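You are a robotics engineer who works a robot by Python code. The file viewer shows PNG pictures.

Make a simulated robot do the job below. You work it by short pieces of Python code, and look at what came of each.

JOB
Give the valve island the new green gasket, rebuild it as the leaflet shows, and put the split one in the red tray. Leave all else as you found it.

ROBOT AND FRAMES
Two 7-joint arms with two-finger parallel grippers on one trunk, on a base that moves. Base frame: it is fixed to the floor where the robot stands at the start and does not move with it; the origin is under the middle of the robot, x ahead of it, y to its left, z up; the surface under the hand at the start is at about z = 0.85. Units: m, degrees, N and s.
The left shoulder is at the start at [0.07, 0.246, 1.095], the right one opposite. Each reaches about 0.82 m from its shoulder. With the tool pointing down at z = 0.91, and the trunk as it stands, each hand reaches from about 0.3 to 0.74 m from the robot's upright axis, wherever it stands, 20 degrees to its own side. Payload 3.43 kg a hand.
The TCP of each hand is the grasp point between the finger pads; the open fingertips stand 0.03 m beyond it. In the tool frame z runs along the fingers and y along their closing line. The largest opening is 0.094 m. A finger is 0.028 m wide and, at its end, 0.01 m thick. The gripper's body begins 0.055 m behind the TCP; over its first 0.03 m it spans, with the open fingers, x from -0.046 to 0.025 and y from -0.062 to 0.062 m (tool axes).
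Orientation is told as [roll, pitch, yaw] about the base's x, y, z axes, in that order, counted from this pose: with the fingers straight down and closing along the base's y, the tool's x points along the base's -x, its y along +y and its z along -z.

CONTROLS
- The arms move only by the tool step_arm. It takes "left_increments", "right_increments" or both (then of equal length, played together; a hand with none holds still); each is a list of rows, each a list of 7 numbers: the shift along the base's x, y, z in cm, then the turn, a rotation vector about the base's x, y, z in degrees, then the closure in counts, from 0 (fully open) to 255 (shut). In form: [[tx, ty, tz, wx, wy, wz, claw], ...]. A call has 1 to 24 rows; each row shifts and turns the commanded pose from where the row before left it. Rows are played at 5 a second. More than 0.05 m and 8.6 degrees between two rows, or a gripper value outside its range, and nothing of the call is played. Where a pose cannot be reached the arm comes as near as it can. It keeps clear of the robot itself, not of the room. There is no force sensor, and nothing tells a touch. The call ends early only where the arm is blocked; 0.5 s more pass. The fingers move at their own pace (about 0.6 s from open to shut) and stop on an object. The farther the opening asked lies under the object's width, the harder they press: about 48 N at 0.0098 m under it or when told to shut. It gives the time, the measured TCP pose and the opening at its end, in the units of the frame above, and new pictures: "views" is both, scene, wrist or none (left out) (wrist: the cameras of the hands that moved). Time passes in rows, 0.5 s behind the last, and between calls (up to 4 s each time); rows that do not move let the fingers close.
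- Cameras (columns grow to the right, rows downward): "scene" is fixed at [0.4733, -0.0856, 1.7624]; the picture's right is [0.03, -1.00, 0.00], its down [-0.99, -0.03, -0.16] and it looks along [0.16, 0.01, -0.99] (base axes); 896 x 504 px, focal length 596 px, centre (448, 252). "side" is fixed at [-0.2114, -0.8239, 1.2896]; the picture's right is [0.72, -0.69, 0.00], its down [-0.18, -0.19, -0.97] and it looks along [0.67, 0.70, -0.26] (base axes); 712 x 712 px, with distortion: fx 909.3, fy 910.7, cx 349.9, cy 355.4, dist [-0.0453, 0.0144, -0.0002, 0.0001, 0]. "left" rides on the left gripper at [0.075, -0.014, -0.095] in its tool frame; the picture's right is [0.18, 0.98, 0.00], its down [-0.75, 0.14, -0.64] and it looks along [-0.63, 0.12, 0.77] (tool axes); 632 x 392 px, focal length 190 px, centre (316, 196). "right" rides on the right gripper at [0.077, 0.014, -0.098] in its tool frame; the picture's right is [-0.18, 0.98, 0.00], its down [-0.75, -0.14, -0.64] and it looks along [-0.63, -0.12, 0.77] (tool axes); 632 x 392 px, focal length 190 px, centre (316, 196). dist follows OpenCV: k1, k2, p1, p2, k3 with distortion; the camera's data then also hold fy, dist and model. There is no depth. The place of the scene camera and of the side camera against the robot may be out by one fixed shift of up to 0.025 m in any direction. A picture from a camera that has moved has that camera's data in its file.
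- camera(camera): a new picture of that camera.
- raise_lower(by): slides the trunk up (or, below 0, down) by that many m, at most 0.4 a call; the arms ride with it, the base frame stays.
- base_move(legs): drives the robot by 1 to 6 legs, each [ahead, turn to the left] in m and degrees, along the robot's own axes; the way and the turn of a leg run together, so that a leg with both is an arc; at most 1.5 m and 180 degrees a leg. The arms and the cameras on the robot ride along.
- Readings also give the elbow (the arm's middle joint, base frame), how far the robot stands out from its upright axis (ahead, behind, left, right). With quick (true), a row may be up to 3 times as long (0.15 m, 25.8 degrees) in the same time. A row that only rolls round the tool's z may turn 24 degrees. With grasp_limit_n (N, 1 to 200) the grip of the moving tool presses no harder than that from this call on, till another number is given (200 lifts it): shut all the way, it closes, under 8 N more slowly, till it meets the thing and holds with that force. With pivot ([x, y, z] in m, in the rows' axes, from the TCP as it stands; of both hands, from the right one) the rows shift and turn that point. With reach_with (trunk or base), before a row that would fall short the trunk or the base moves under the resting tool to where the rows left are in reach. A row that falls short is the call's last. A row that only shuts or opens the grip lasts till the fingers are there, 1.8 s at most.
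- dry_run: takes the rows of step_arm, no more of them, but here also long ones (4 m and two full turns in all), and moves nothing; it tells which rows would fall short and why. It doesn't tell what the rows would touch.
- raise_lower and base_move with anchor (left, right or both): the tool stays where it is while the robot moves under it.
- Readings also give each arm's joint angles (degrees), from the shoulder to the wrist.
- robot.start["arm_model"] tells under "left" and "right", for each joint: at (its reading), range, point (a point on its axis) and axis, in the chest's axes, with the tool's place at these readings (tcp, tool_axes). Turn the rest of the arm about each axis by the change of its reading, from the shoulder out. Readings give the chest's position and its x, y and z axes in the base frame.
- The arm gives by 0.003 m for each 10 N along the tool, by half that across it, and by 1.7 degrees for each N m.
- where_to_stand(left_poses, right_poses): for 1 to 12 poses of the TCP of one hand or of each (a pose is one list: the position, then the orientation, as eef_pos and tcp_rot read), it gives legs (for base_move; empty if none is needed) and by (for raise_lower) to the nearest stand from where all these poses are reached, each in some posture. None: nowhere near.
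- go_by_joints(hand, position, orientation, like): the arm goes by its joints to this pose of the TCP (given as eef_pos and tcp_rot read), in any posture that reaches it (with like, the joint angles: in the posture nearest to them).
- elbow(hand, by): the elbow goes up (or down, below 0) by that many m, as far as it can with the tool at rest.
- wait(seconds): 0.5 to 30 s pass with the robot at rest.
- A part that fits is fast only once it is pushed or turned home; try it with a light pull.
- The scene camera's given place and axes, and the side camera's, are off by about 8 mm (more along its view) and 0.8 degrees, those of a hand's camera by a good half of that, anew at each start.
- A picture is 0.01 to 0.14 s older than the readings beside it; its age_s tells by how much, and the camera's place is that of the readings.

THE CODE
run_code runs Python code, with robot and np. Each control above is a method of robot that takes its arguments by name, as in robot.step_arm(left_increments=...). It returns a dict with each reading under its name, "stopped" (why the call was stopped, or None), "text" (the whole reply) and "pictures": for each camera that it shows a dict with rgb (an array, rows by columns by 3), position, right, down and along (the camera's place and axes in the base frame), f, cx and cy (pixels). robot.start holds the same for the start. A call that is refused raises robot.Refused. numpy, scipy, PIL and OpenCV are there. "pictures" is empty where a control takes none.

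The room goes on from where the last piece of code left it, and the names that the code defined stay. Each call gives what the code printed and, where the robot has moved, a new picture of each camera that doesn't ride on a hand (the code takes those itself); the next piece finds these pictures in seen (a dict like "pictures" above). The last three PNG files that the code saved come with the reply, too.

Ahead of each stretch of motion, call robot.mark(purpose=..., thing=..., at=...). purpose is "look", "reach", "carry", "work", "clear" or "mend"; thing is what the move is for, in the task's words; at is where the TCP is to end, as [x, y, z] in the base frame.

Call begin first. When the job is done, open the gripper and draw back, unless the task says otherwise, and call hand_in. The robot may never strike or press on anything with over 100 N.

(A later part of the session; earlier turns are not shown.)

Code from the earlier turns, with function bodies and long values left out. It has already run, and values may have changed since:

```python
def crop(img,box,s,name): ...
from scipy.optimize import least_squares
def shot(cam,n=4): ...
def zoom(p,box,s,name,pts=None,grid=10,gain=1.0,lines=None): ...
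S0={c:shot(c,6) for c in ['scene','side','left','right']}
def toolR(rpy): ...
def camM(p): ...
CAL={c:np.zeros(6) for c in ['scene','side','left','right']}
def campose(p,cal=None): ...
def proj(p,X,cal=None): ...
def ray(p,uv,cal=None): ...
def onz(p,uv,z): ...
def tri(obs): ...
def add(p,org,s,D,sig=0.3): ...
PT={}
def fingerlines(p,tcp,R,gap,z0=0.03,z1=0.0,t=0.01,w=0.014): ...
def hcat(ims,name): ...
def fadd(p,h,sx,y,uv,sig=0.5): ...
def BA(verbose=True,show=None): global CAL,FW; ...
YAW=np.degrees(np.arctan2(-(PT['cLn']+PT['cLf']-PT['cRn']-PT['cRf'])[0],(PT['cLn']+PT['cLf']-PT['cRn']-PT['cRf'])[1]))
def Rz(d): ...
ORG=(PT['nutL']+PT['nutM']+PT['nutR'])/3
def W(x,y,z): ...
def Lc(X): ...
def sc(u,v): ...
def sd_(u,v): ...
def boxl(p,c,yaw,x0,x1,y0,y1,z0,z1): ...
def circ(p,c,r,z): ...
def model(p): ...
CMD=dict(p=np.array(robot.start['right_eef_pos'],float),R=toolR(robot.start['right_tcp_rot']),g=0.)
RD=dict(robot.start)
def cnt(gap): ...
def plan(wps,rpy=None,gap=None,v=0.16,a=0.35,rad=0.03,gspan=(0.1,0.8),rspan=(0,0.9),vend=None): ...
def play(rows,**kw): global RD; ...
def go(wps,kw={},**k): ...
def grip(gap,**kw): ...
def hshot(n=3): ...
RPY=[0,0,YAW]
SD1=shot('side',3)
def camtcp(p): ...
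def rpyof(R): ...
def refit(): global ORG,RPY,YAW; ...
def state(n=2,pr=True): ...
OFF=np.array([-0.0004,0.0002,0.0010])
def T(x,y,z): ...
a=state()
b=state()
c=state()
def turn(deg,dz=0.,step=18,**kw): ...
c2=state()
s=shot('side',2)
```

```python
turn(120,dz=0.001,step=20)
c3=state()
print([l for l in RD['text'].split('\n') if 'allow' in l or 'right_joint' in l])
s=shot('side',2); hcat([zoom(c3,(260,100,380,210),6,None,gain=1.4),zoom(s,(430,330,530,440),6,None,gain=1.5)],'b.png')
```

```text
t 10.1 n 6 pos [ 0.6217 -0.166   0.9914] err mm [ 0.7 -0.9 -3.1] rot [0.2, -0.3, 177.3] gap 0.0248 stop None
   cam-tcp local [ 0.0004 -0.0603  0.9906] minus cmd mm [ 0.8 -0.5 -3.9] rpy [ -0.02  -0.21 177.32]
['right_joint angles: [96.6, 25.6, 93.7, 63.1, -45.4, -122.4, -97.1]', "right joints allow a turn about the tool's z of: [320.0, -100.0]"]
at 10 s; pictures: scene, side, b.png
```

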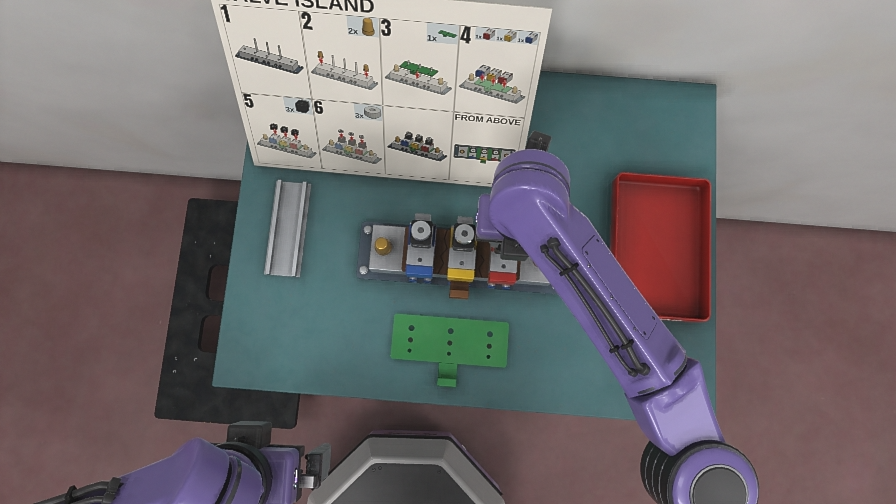

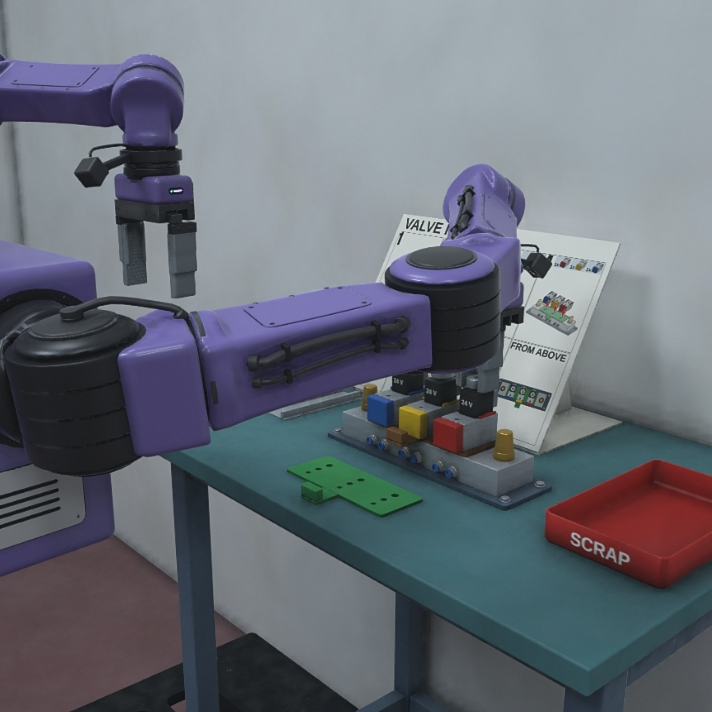

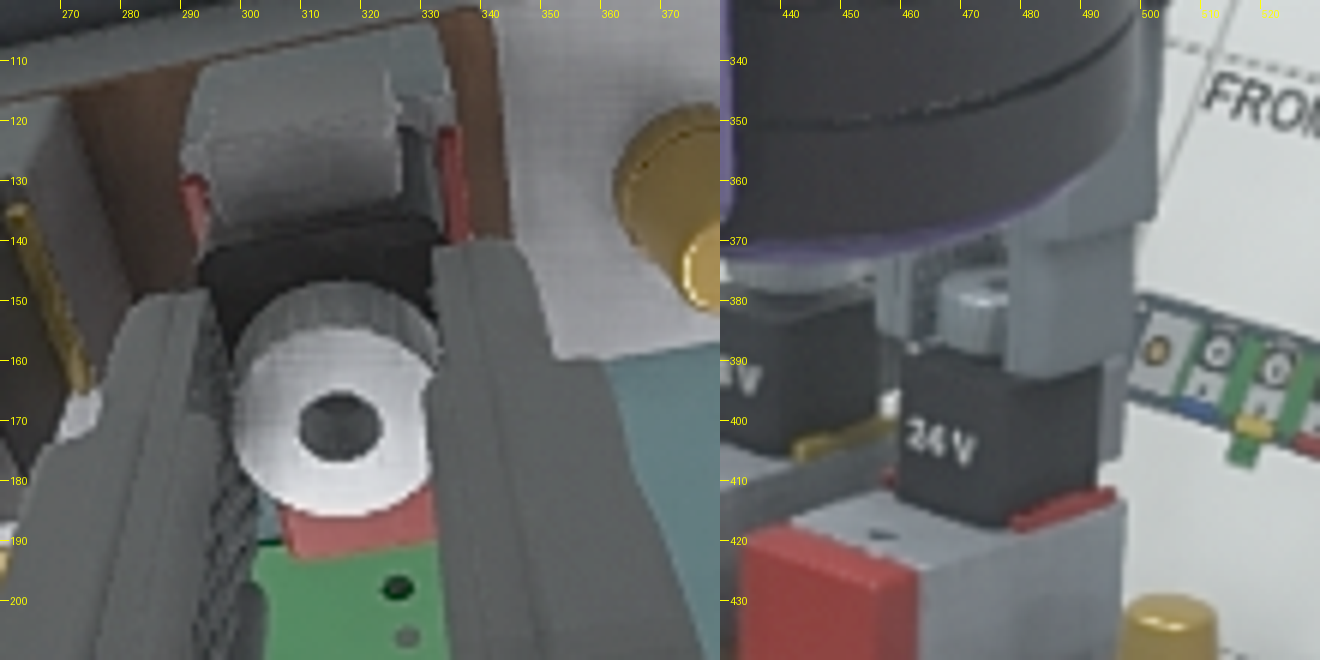

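```python
SD2=shot('side',8)
hcat([zoom(S0['side'],(460,368,490,398),22,None,gain=1.3),zoom(SD2,(460,368,490,398),22,None,gain=1.3)],'a.png')
for im in (S0['side'],SD1,SD2):
    print(im['rgb'][370:394,470:476].mean((1,2)).round(0))
zoom(c3,(100,0,632,260),2.6,'b.png',pts=proj(c3,np.array(list(PT.values()))),gain=1.3,grid=20)
```

```text
[ 80.  76.  73.  82. 103. 142. 156. 136. 131. 154. 186. 117.  99.  97.  93.  90.  87.  85.  81.  51.  32.  46.  42.  43.]
[ 71.  90. 122. 104. 100. 131. 146. 127. 124. 146. 183. 117.  99.  97.  94.  90.  87.  86.  82.  51.  32.  46.  41.  43.]
[ 49.  41.  38.  36.  51.  76.  83.  80.  97. 126. 139.  94.  85.  82.  79.  76.  73.  72.  60.  33.  28.  35.  36.  38.]
at 10 s; pictures: a.png, b.png
```

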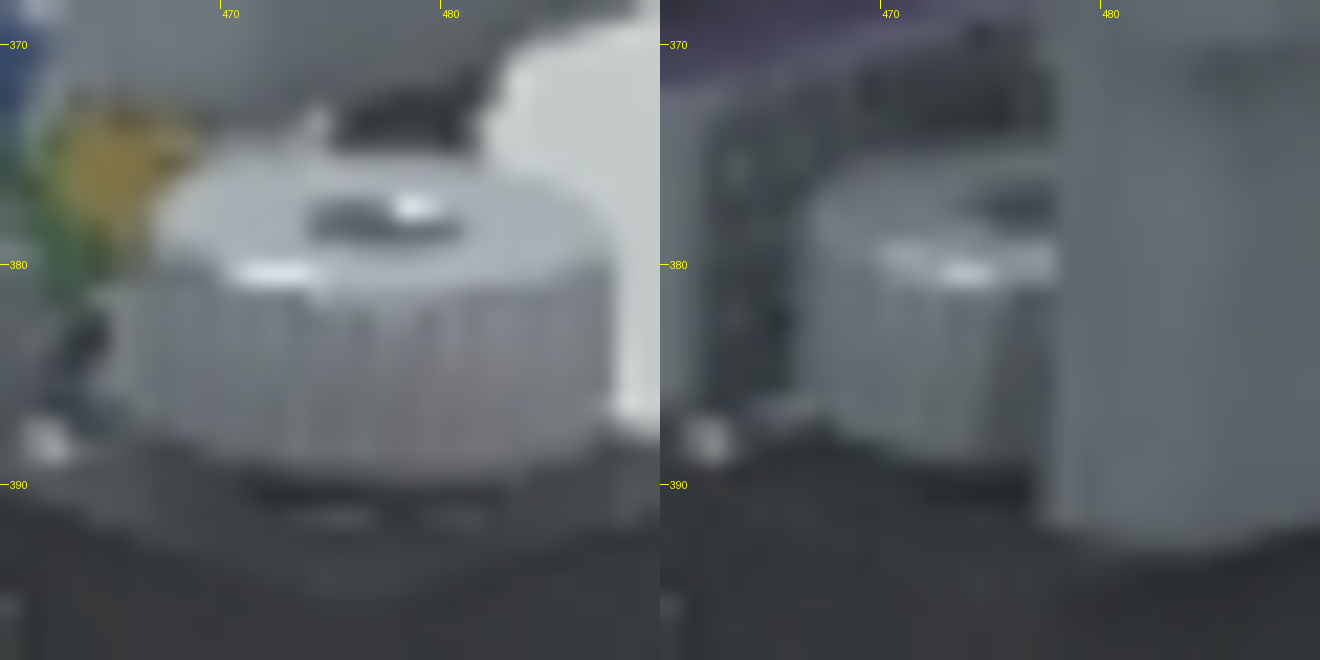

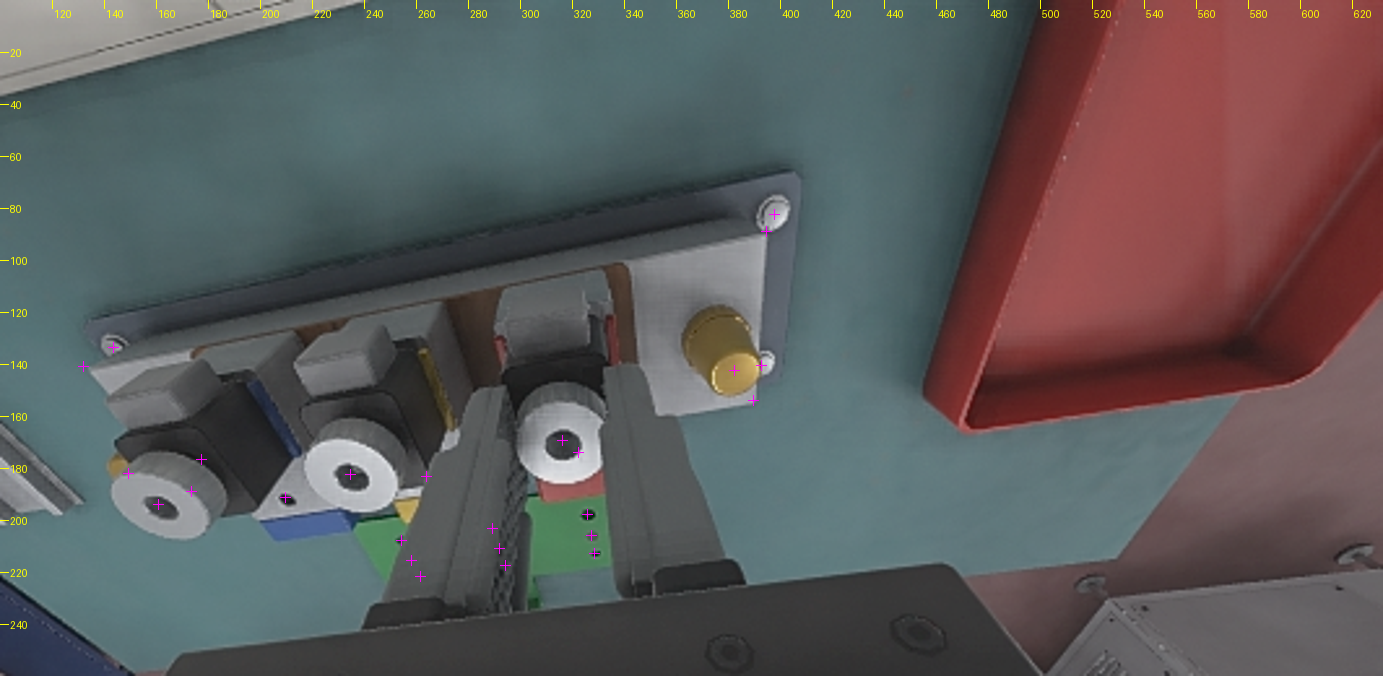

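```python
turn(90,dz=0.0005,step=18)
c4=state()
print([l for l in RD['text'].split('\n') if 'allow' in l or 'right_joint' in l or 'right_elbow' in l])
s=shot('side',2); hcat([zoom(c4,(260,100,380,210),6,None,gain=1.4),zoom(s,(430,330,530,440),6,None,gain=1.5)],'b.png')
```

```text
t 11.6 n 5 pos [ 0.6216 -0.1659  0.9919] err mm [ 0.6 -0.8 -3.1] rot [-0.1, -0.3, -92.9] gap 0.0248 stop None
   cam-tcp local [ 0.0007 -0.0612  0.9918] minus cmd mm [ 1.1 -1.4 -3.2] rpy [ -0.27  -0.32 -92.83]
['right_joint angles: [82.2, 21.0, 121.3, 62.8, -52.8, -145.4, -173.2]', 'right_elbow: [0.347, -0.323, 1.0719]', "right joints allow a turn about the tool's z of: [360.0, -10.0]"]
at 12 s; pictures: scene, side, b.png
```

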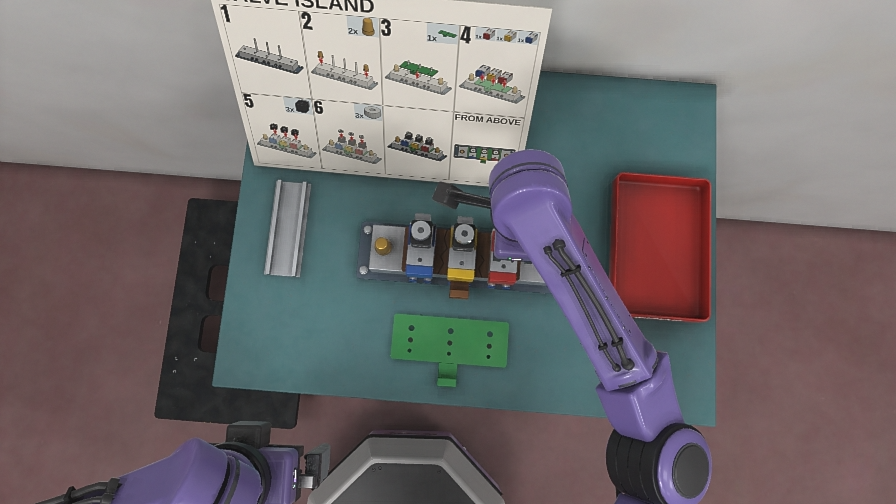

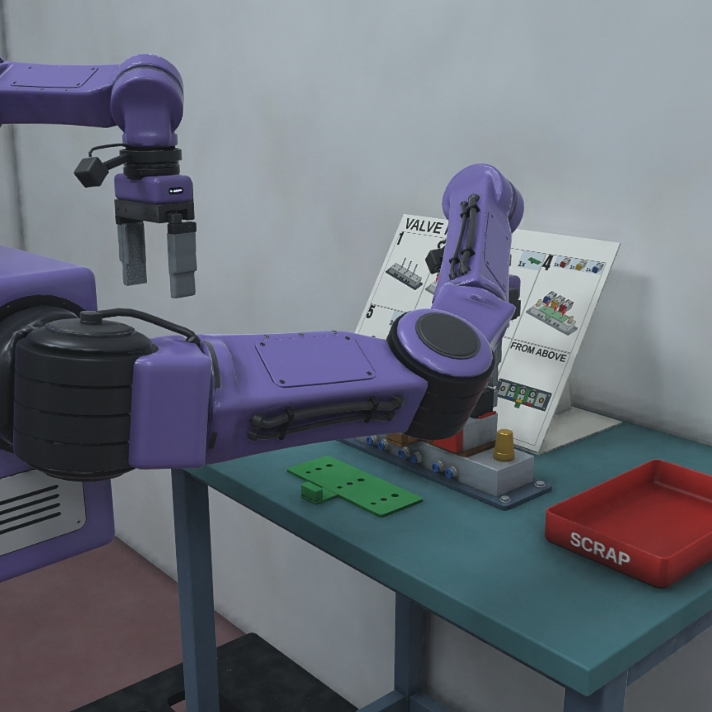

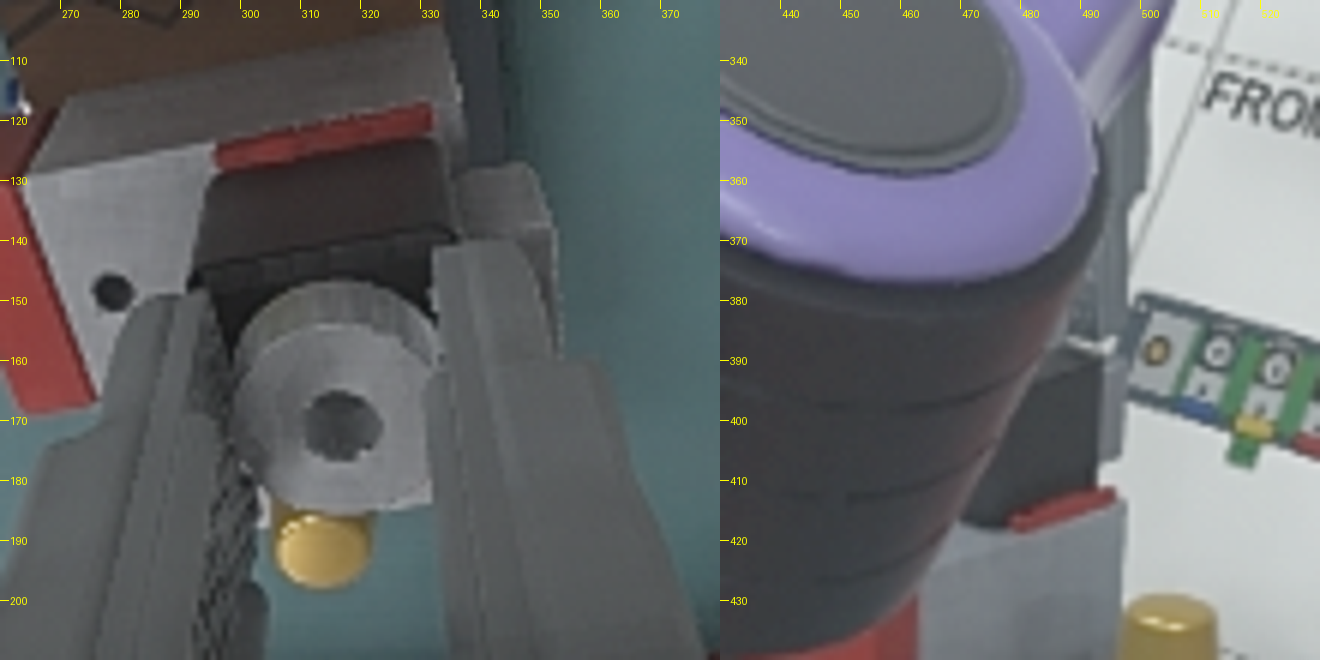

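```python
def rewind(deg,dz,gap=0.038,**kw):
    g=float(round(cnt(gap))); n=int(np.ceil(abs(deg)/23.))
    rows=[[0,0,dz*100,0,0,0,g]]+[[0,0,0,0,0,deg/n,g] for i in range(n)]
    return play(rows,**kw)
rewind(-360,-0.0018)
d0=state()
print([l for l in RD['text'].split('\n') if 'allow' in l or 'right_joint' in l or 'right_elbow' in l])
zoom(d0,(260,100,380,210),6,'a.png',gain=1.4)
```

```text
t 15.7 n 17 pos [ 0.6228 -0.1657  0.992 ] err mm [ 1.8 -0.6 -1.2] rot [-0.1, -0.2, -93.0] gap 0.0387 stop None
   cam-tcp local [ 0.001  -0.061   0.9933] minus cmd mm [ 1.4 -1.2  0.1] rpy [ -0.22  -0.3  -93.01]
['right_joint angles: [120.9, 17.5, 48.3, 62.6, -20.4, -95.6, 152.0]', 'right_elbow: [0.3239, -0.3123, 1.224]', "right joints allow a turn about the tool's z of: [50.0, -360.0]"]
at 16 s; pictures: scene, side, a.png
```

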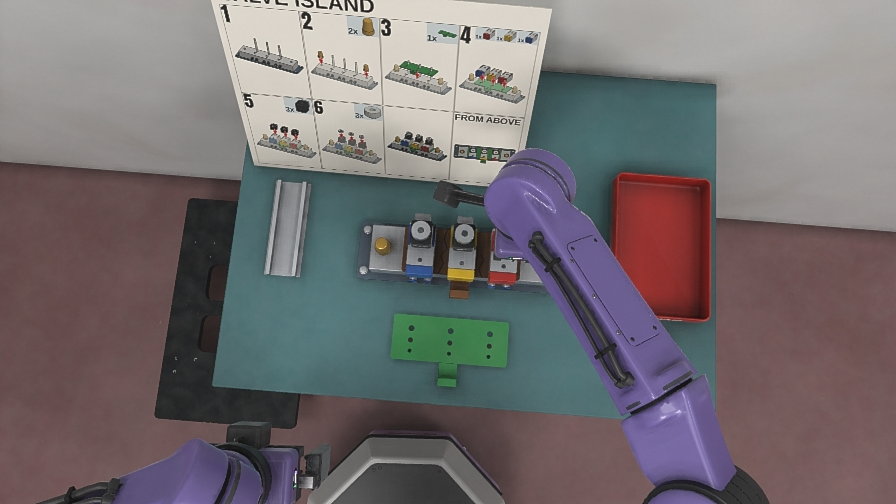

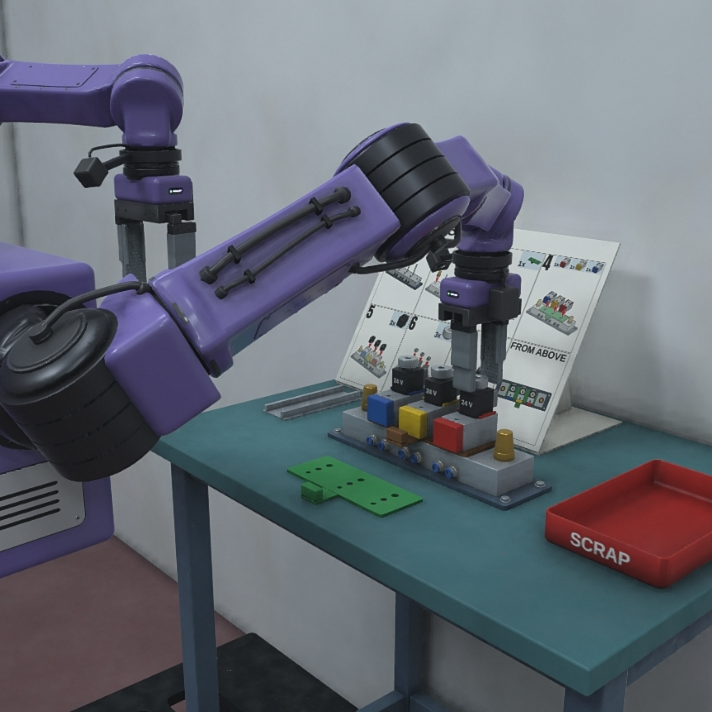

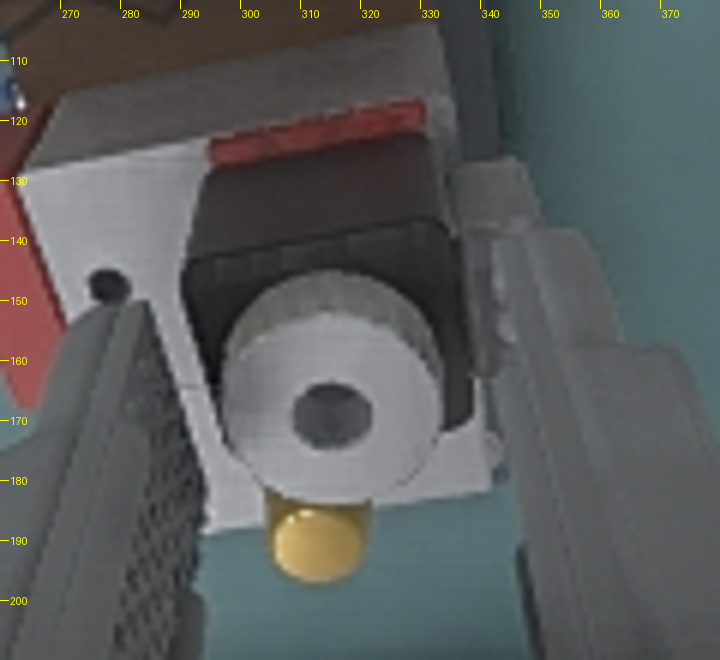

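```python
def allow(): print([l for l in RD['text'].split('\n') if 'allow' in l or 'right_joint' in l or 'right_elbow' in l])
play([[-0.03,0,-0.04,0,0,0,255],[0,0,0,0,0,0,255],[0,0,0.1,0,0,10,255],[0,0,0.1,0,0,20,255]]+[[0,0,0.015,0,0,20,255]]*6)
d1=state(); allow()
s=shot('side',2); hcat([zoom(d1,(260,100,380,210),6,None,gain=1.4),zoom(s,(430,330,530,440),6,None,gain=1.5)],'b.png')
```

```text
t 18.4 n 10 pos [ 0.6225 -0.1654  0.9943] err mm [ 1.8 -0.3 -1.4] rot [-0.1, 0.2, 57.3] gap 0.0248 stop None
   cam-tcp local [ 0.0011 -0.0612  0.9936] minus cmd mm [ 1.8 -1.4 -2.1] rpy [-0.25  0.12 57.35]
['right_joint angles: [104.8, 25.0, 80.1, 62.6, -39.0, -114.0, 17.1]', 'right_elbow: [0.3376, -0.3429, 1.1621]', "right joints allow a turn about the tool's z of: [200.0, -220.0]"]
at 18 s; pictures: scene, side, b.png
```

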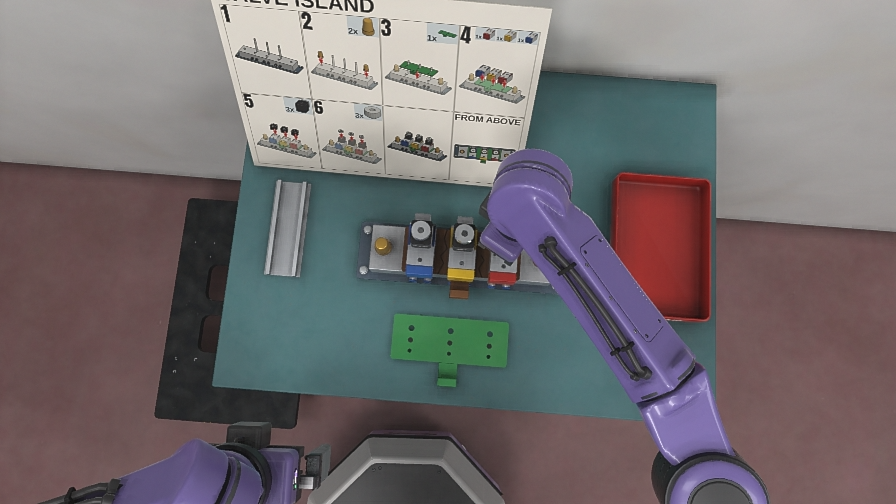

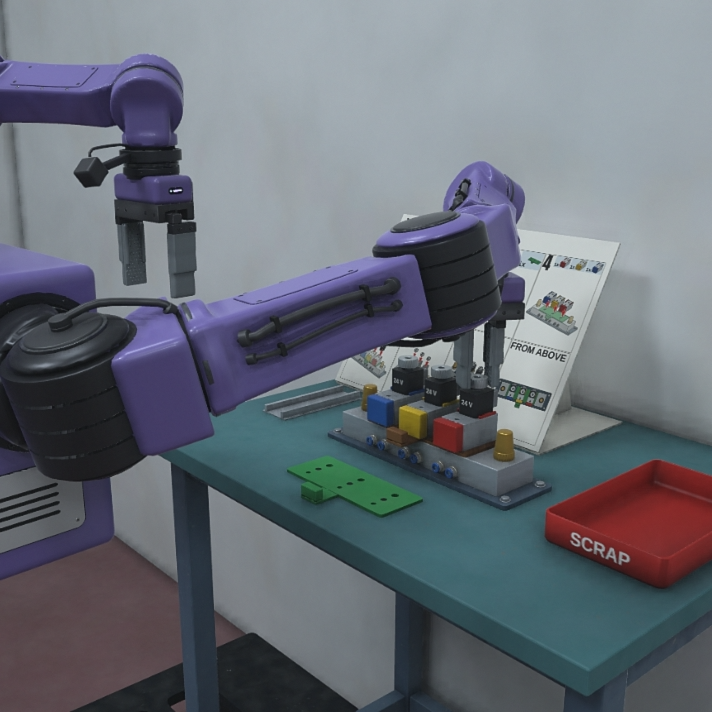

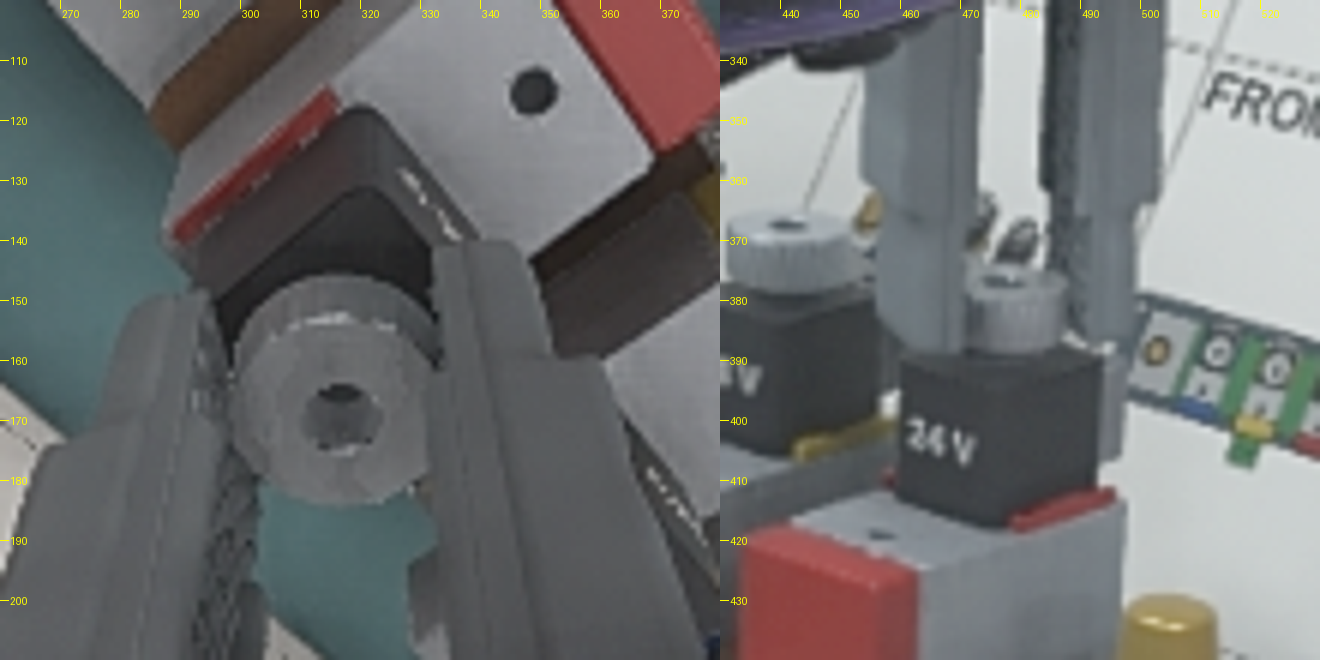

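```python
play([[0,0,0.1,0,0,20,255]]*2+[[0,0,0.01,0,0,20,255]]*4)
d2=state(); allow()
s=shot('side',2); hcat([zoom(d2,(260,100,380,210),6,None,gain=1.4),zoom(s,(430,330,530,440),6,None,gain=1.5)],'b.png')
```

```text
t 20.2 n 6 pos [ 0.6229 -0.1652  0.9948] err mm [ 2.2 -0.1 -3.3] rot [0.0, -0.2, 177.1] gap 0.0248 stop None
   cam-tcp local [-0.0001 -0.0606  0.9933] minus cmd mm [ 0.6 -0.7 -4.8] rpy [ -0.06  -0.12 177.12]
['right_joint angles: [91.0, 24.6, 104.5, 62.9, -48.8, -130.6, -92.0]', 'right_elbow: [0.3449, -0.3418, 1.1092]', "right joints allow a turn about the tool's z of: [320.0, -100.0]"]
at 20 s; pictures: scene, side, b.png
```

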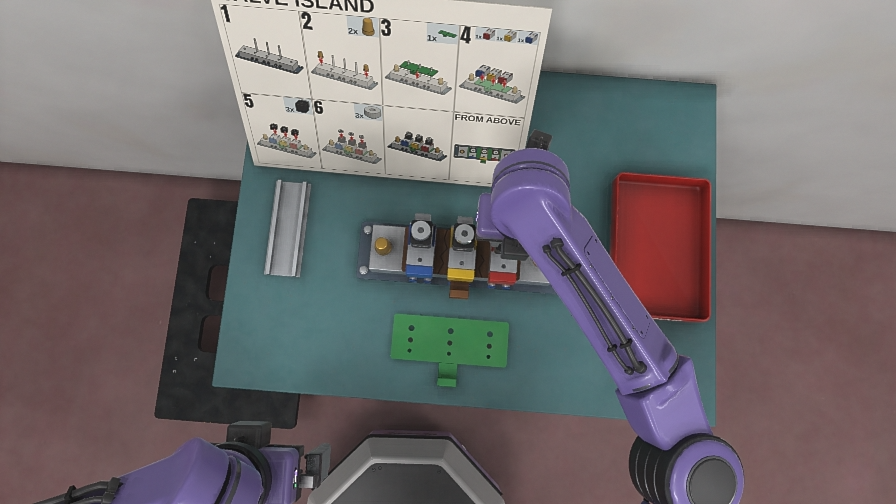

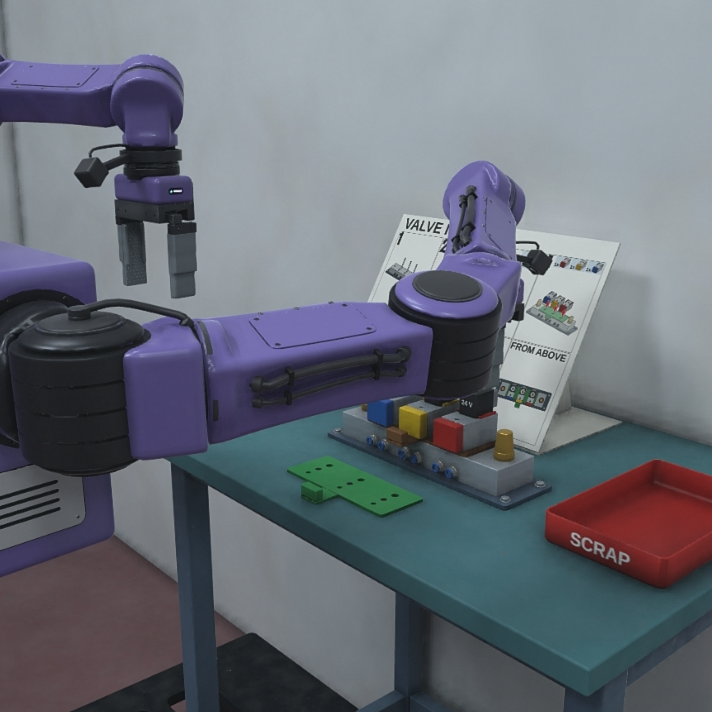

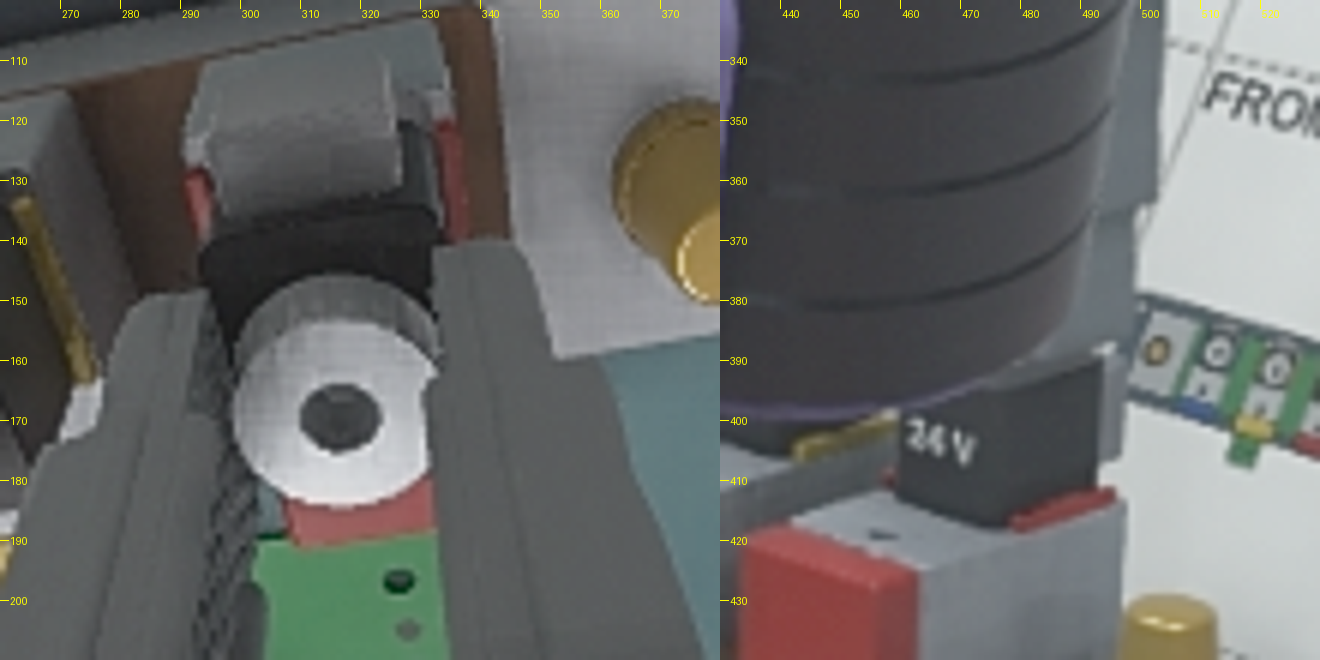

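```python
turn(90,dz=0.0003,step=18)
d3=state(); allow()
hcat([zoom(x,(260,100,380,210),6,None,gain=1.4) for x in (c4,d3)],'b.png')
```

```text
t 21.7 n 5 pos [ 0.6209 -0.1653  0.9941] err mm [ 0.2 -0.2 -4.3] rot [-0.2, -0.3, -93.0] gap 0.0248 stop None
   cam-tcp local [ 0.0011 -0.0606  0.9941] minus cmd mm [ 1.8 -0.8 -4.3] rpy [ -0.3   -0.27 -92.81]
['right_joint angles: [81.0, 20.3, 123.6, 62.6, -53.4, -147.5, -172.2]', 'right_elbow: [0.3482, -0.3261, 1.0672]', "right joints allow a turn about the tool's z of: [360.0, -10.0]"]
at 22 s; pictures: scene, side, b.png
```

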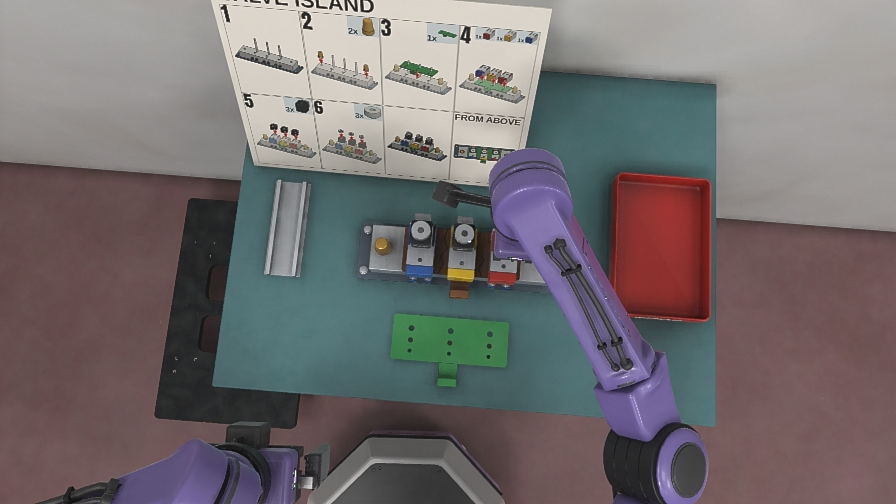

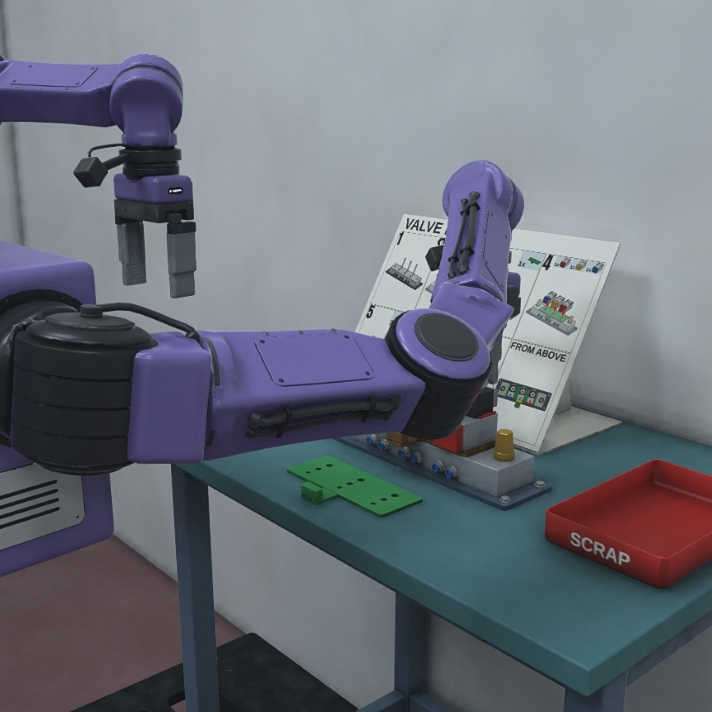

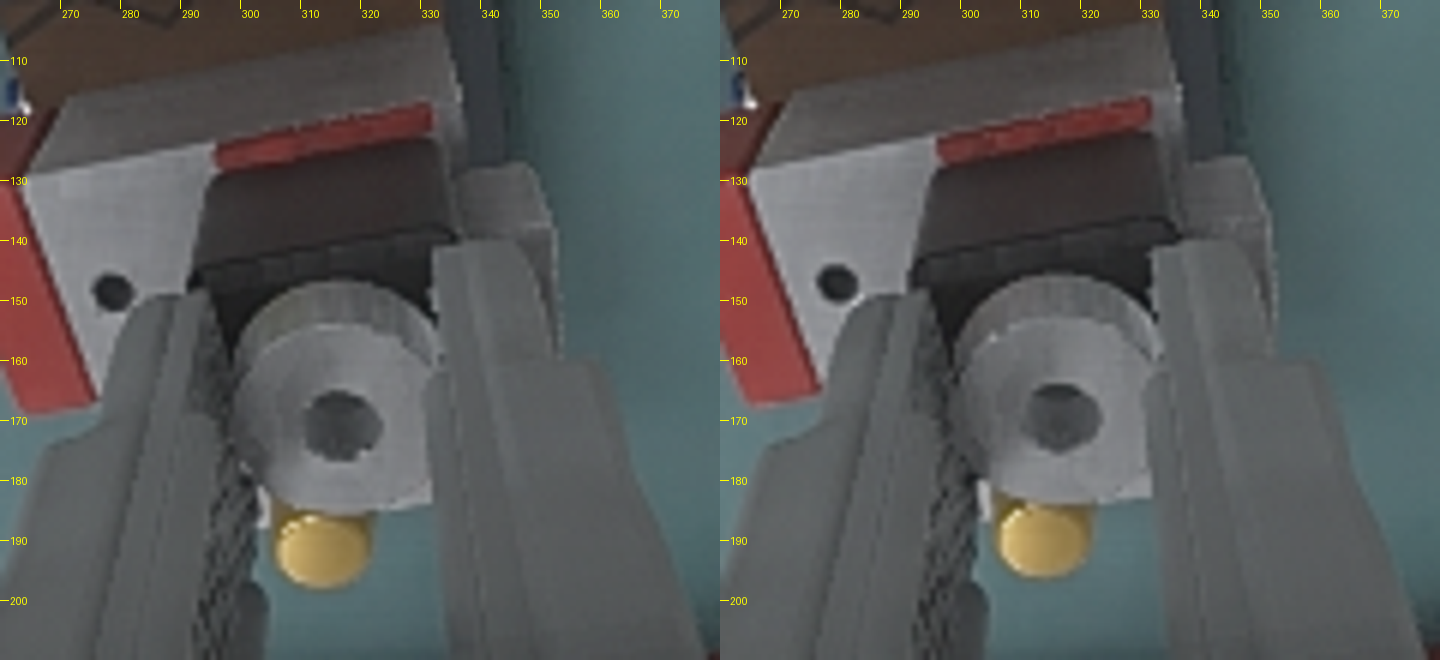

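```python
from scipy import ndimage as ni
def patchshift(A,B,uv,r):
    a=ni.gaussian_filter(A['rgb'].astype(float),(0.7,0.7,0)); b=ni.gaussian_filter(B['rgb'].astype(float),(0.7,0.7,0))
    yy,xx=np.mgrid[-r:r+.1:.5,-r:r+.1:.5]; m=xx**2+yy**2<=r*r; xx=xx[m];yy=yy[m]
    f=lambda im,u,v: np.concatenate([ni.map_coordinates(im[...,k],[v+yy-.5,u+xx-.5],order=3,prefilter=False) for k in range(3)])
    ta=f(a,*uv); ta=(ta-ta.mean())/ta.std()
    def res(d):
        tb=f(b,uv[0]+d[0],uv[1]+d[1]); return (tb-tb.mean())/tb.std()-ta
    s=least_squares(res,[0,-1.],diff_step=None,x_scale=1); return s.x,np.sqrt(np.mean(s.fun**2))
def relrise(A,B,stat,nutuv):
    U=[];X=[]
    for n in stat:
        uv=proj(A,PT[n])[0]
        if not(8<uv[0]<624 and 8<uv[1]<225): continue
        d,e=patchshift(A,B,uv,6); print(n,uv.round(1),d.round(2),round(e,2))
        if e<0.35: U.append(uv+d); X.append(PT[n])
    U=np.array(U);X=np.array(X)
    s=least_squares(lambda d:(proj(A,X,{'right':CAL['right']+d})-U).ravel(),np.zeros(6),x_scale=.001); print('cam move',camM(A)@s.x[:3]*1000,np.degrees(s.x[3:]),'rms',np.sqrt(np.mean(s.fun**2)))
    N=onz(A,nutuv,0.971); d,e=patchshift(A,B,np.array(nutuv),9)
    pr=lambda dz:proj(A,N+[0,0,dz],{'right':CAL['right']+s.x})[0]-nutuv
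    print('nut shift',d,'static',pr(0),'per mm',pr(.001)-pr(0),'rise',(d[1]-pr(0)[1])/(pr(.001)-pr(0))[1])
relrise(c4,d3,['dotR','dotM','dotL','nutM','nutL','silR','bigL','midL','smL','bigM','midM','smM','bigR','midR','smR'],(316.8,171.0))
relrise(c3,d2,['dotL','nutM','nutL','silR','bigR','midR','bRf','bLf','cRf'],(316.8,171.0))
```

```text
dotR [277.9 145.8] [ 0.69 -1.45] 0.06
dotM [250.6  65.6] [ 1.39 -0.05] 0.05
nutM [292.6  61.9] [ 0.66 -0.01] 0.18
silR [313.2 189.8] [ 0.03 -1.6 ] 0.09
bigM [178.6  67.9] [ 2.2  -0.03] 0.05
midM [162.9  71.6] [ 2.41 -0.11] 0.04
smM [149.   75.1] [ 2.58 -0.09] 0.03
bigR [210.4 126.2] [ 1.49 -0.74] 0.07
midR [197.  128.8] [ 1.59 -0.77] 0.03
smR [185.3 131.1] [ 1.7  -0.95] 0.05
cam move [0.228  0.2023 3.4256] [ 0.0286 -0.0535 -0.0452] rms 0.049215660266443015
nut shift [ 0.049  -1.3993] static [-0.0575 -2.2673] per mm [0.0001 0.7687] rise 1.129238809615864
dotL [209.8 191.5] [ 1.87 -1.74] 0.08
nutM [234.8 182.4] [ 1.69 -2.47] 0.14
nutL [160.9 194.1] [ 3.38 -2.56] 0.1
silR [382.6 142.7] [-1.33 -1.33] 0.02
bigR [325.8 198. ] [ 0.17 -1.04] 0.1
midR [327.4 206.1] [ 0.15 -1.24] 0.04
bRf [397.8  82.3] [-0.97 -0.38] 0.12
bLf [143.5 133.8] [ 2.82 -0.59] 0.15
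cRf [394.7  89. ] [-1.07 -0.46] 0.13
cam move [ 0.1244 -0.6121  3.6109] [ 0.0462 -0.1897 -0.0038] rms 0.08757074838790699
nut shift [ 0.0823 -1.5554] static [-0.2102 -2.3477] per mm [0.003  0.7719] rise 1.026474696014592
at 22 s; pictures: none, as the robot has not moved
```

```python
def regrip(deg,dz,gap=0.038):
    g=float(round(cnt(gap))); n=int(np.ceil(abs(deg)/23.5))
    rows=[[0,0,dz*60,0,0,0,g]]+[[0,0,(dz*40 if i==0 else 0),0,0,deg/n,g] for i in range(n)]
    rows=[[0,0,dz*100,0,0,0,g]]+[[0,0,0,0,0,deg/n,g] for i in range(n)]+[[0,0,0,0,0,0,g],[0,0,0,0,0,0,255]]
    return play(rows)
regrip(-400,-0.0060)
e0=state()
play([[0,0,0.1,0,0,10,255],[0,0,0.1,0,0,20,255],[0,0,0.1,0,0,20,255]]+[[0,0,0.01,0,0,20,255]]*7)
e1=state(); allow()
s=shot('side',2); hcat([zoom(x,(270,120,360,200),5,None,gain=1.4) for x in (e0,e1)]+[zoom(s,(440,350,520,430),6,None,gain=1.5)],'b.png')
```

```text
t 26.7 n 21 pos [ 0.6225 -0.1663  0.992 ] err mm [ 1.8 -1.2 -0.4] rot [0.1, 0.2, -133.0] gap 0.024 stop None
   cam-tcp local [ 0.0013 -0.0595  0.9935] minus cmd mm [2.  0.3 1.1] rpy [   0.      0.27 -132.88]
t 29.4 n 10 pos [ 0.6214 -0.1665  0.9946] err mm [ 0.7 -1.4 -1.5] rot [0.1, 0.2, 57.5] gap 0.024 stop None
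   cam-tcp local [-0.0013 -0.0615  0.9933] minus cmd mm [-0.5 -1.7 -2.8] rpy [ 0.07  0.19 57.6 ]
['right_joint angles: [118.4, 19.7, 53.9, 62.7, -24.0, -98.9, 4.6]', 'right_elbow: [0.3219, -0.3211, 1.2151]', "right joints allow a turn about the tool's z of: [200.0, -220.0]"]
at 29 s; pictures: scene, side, b.png
```

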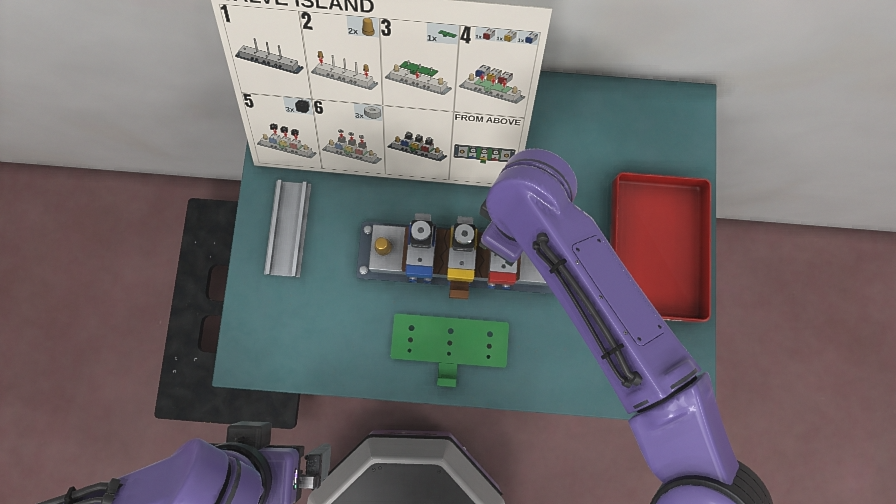

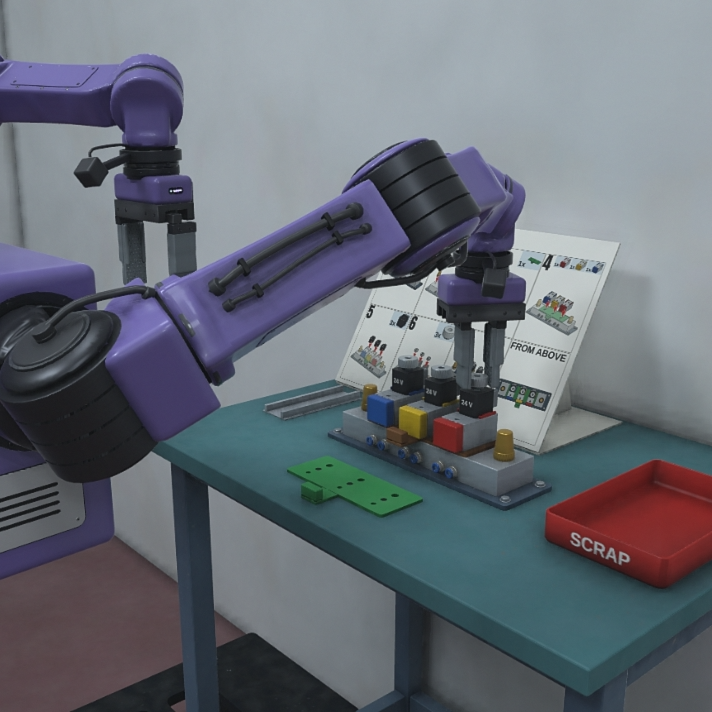

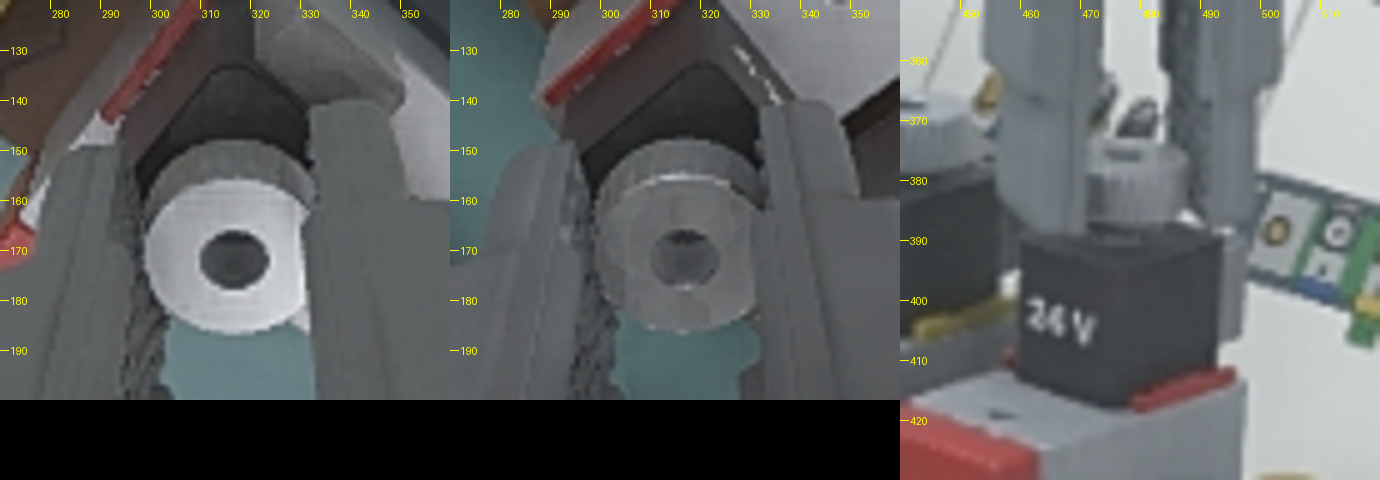

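```python
play([[0,0,0.1,0,0,20,255]]*2+[[0,0,0.01,0,0,20,255]]*4)
e2=state(); allow()
relrise(d2,e2,['dotL','nutM','nutL','silR','bigR','midR','bRf','bLf','cRf'],(316.8,169.5))
hcat([zoom(x,(270,120,360,200),6,None,gain=1.4) for x in (d2,e2)],'b.png')
```

```text
t 31.2 n 6 pos [ 0.6213 -0.1657  0.9932] err mm [ 0.6 -0.6 -5.3] rot [0.4, -0.3, 177.3] gap 0.0243 stop None
   cam-tcp local [ 0.0016 -0.061   0.9938] minus cmd mm [ 2.3 -1.2 -4.7] rpy [  0.06  -0.44 177.31]
['right_joint angles: [104.4, 24.8, 80.7, 62.2, -39.0, -114.8, -102.5]', 'right_elbow: [0.3363, -0.3403, 1.1601]', "right joints allow a turn about the tool's z of: [320.0, -100.0]"]
dotL [210.9 189.9] [-0.03  0.59] 0.11
nutM [235.5 180. ] [0.26 0.92] 0.06
nutL [162.9 191.8] [0.14 1.03] 0.06
silR [381.7 140.9] [-0.2   0.78] 0.02
bigR [325.9 196.9] [-0.28  0.04] 0.05
midR [327.5 205. ] [-0.29 -0.02] 0.03
bRf [396.8  81.2] [-0.51  0.53] 0.08
bLf [145.2 133.3] [-0.6   0.49] 0.16
cRf [393.5  87.7] [-0.27  0.45] 0.08
cam move [ 1.1343  0.3433 -0.3334] [-0.1626  0.1884  0.1046] rms 0.07337812976088275
nut shift [0.1884 2.0818] static [0.1841 0.958 ] per mm [0.0128 0.7863] rise 1.429128399475465
at 31 s; pictures: scene, side, b.png
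```

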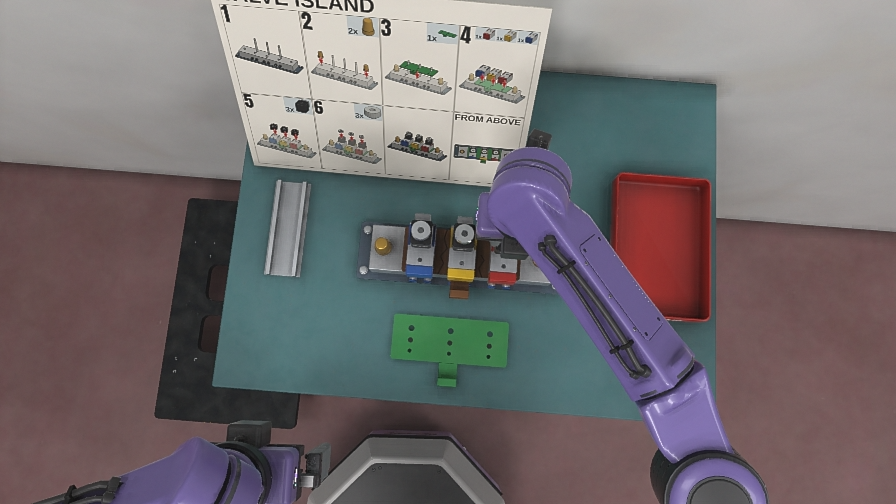

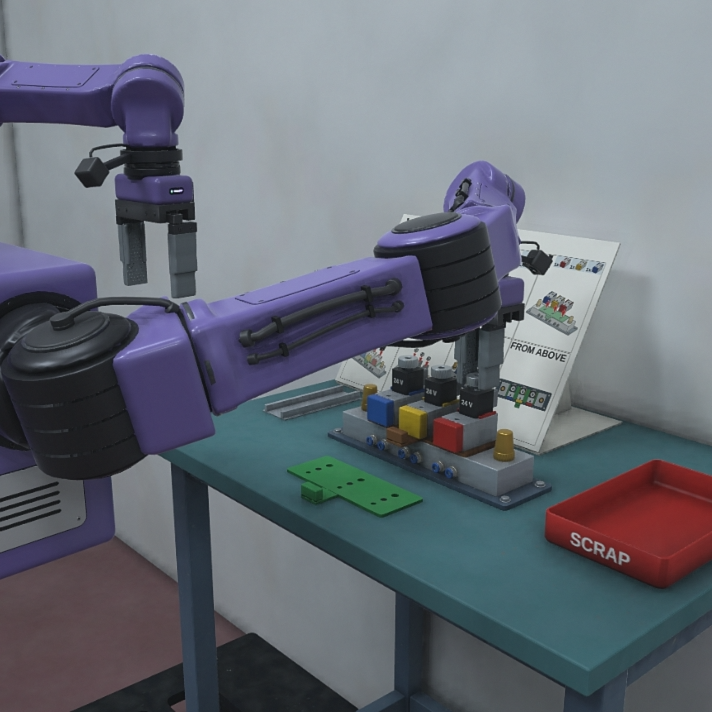

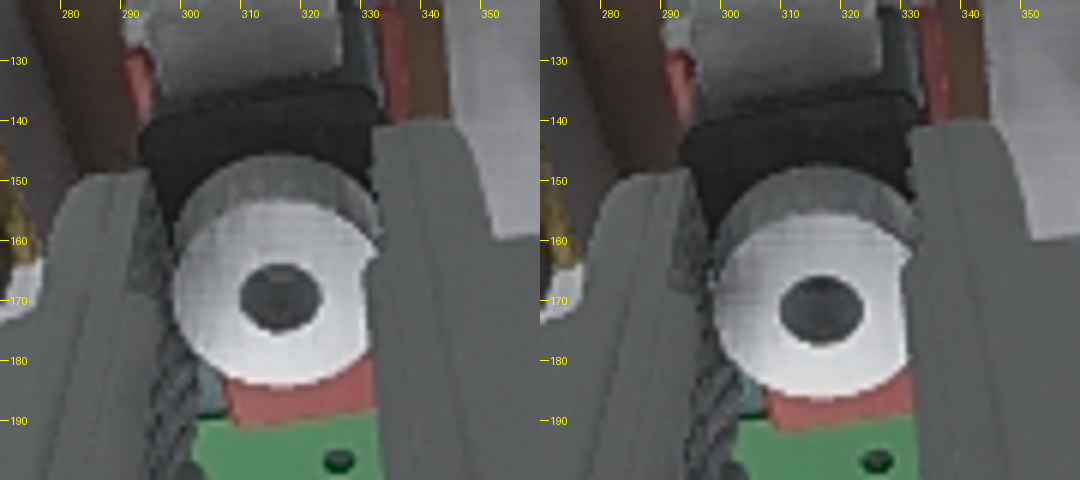

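```python
turn(90,dz=0.0003,step=18)
e3=state(); allow()
relrise(d3,e3,['dotR','dotM','dotL','nutM','nutL','silR','bigL','midL','smL','bigM','midM','smM','bigR','midR','smR'],(316.8,169.5))
hcat([zoom(x,(270,120,360,200),6,None,gain=1.4) for x in (d3,e3)],'b.png')
```

```text
t 32.7 n 5 pos [ 0.6213 -0.1653  0.9953] err mm [ 0.6 -0.2 -3.5] rot [-0.1, 0.0, -92.9] gap 0.0242 stop None
   cam-tcp local [ 0.0012 -0.0604  0.9947] minus cmd mm [ 1.9 -0.6 -4.1] rpy [ -0.2   -0.02 -92.7 ]
['right_joint angles: [82.6, 21.1, 121.3, 62.7, -52.4, -145.4, -173.4]', 'right_elbow: [0.3487, -0.3279, 1.0719]', "right joints allow a turn about the tool's z of: [360.0, -10.0]"]
dotR [278.1 145.3] [0.27 0.52] 0.06
dotM [251.4  66.4] [0.91 0.95] 0.04
nutM [292.6  63. ] [0.5  1.35] 0.21
silR [312.9 189. ] [-0.09  0.72] 0.15
bigM [180.1  68.4] [1.01 0.93] 0.04
midM [164.4  72.1] [0.99 0.67] 0.04
smM [150.8  75.5] [1.21 0.69] 0.03
bigR [211.3 126.1] [0.54 0.62] 0.06
midR [198.  128.7] [0.54 0.49] 0.04
smR [186.3 130.9] [0.58 0.53] 0.05
cam move [-0.0072  0.0423  0.5713] [ 0.2816  0.0276 -0.186 ] rms 0.07687499662262073
nut shift [0.2343 1.4523] static [0.0143 0.5648] per mm [-0.001   0.7716] rise 1.1501405496922272
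at 33 s; pictures: scene, side, b.png
```

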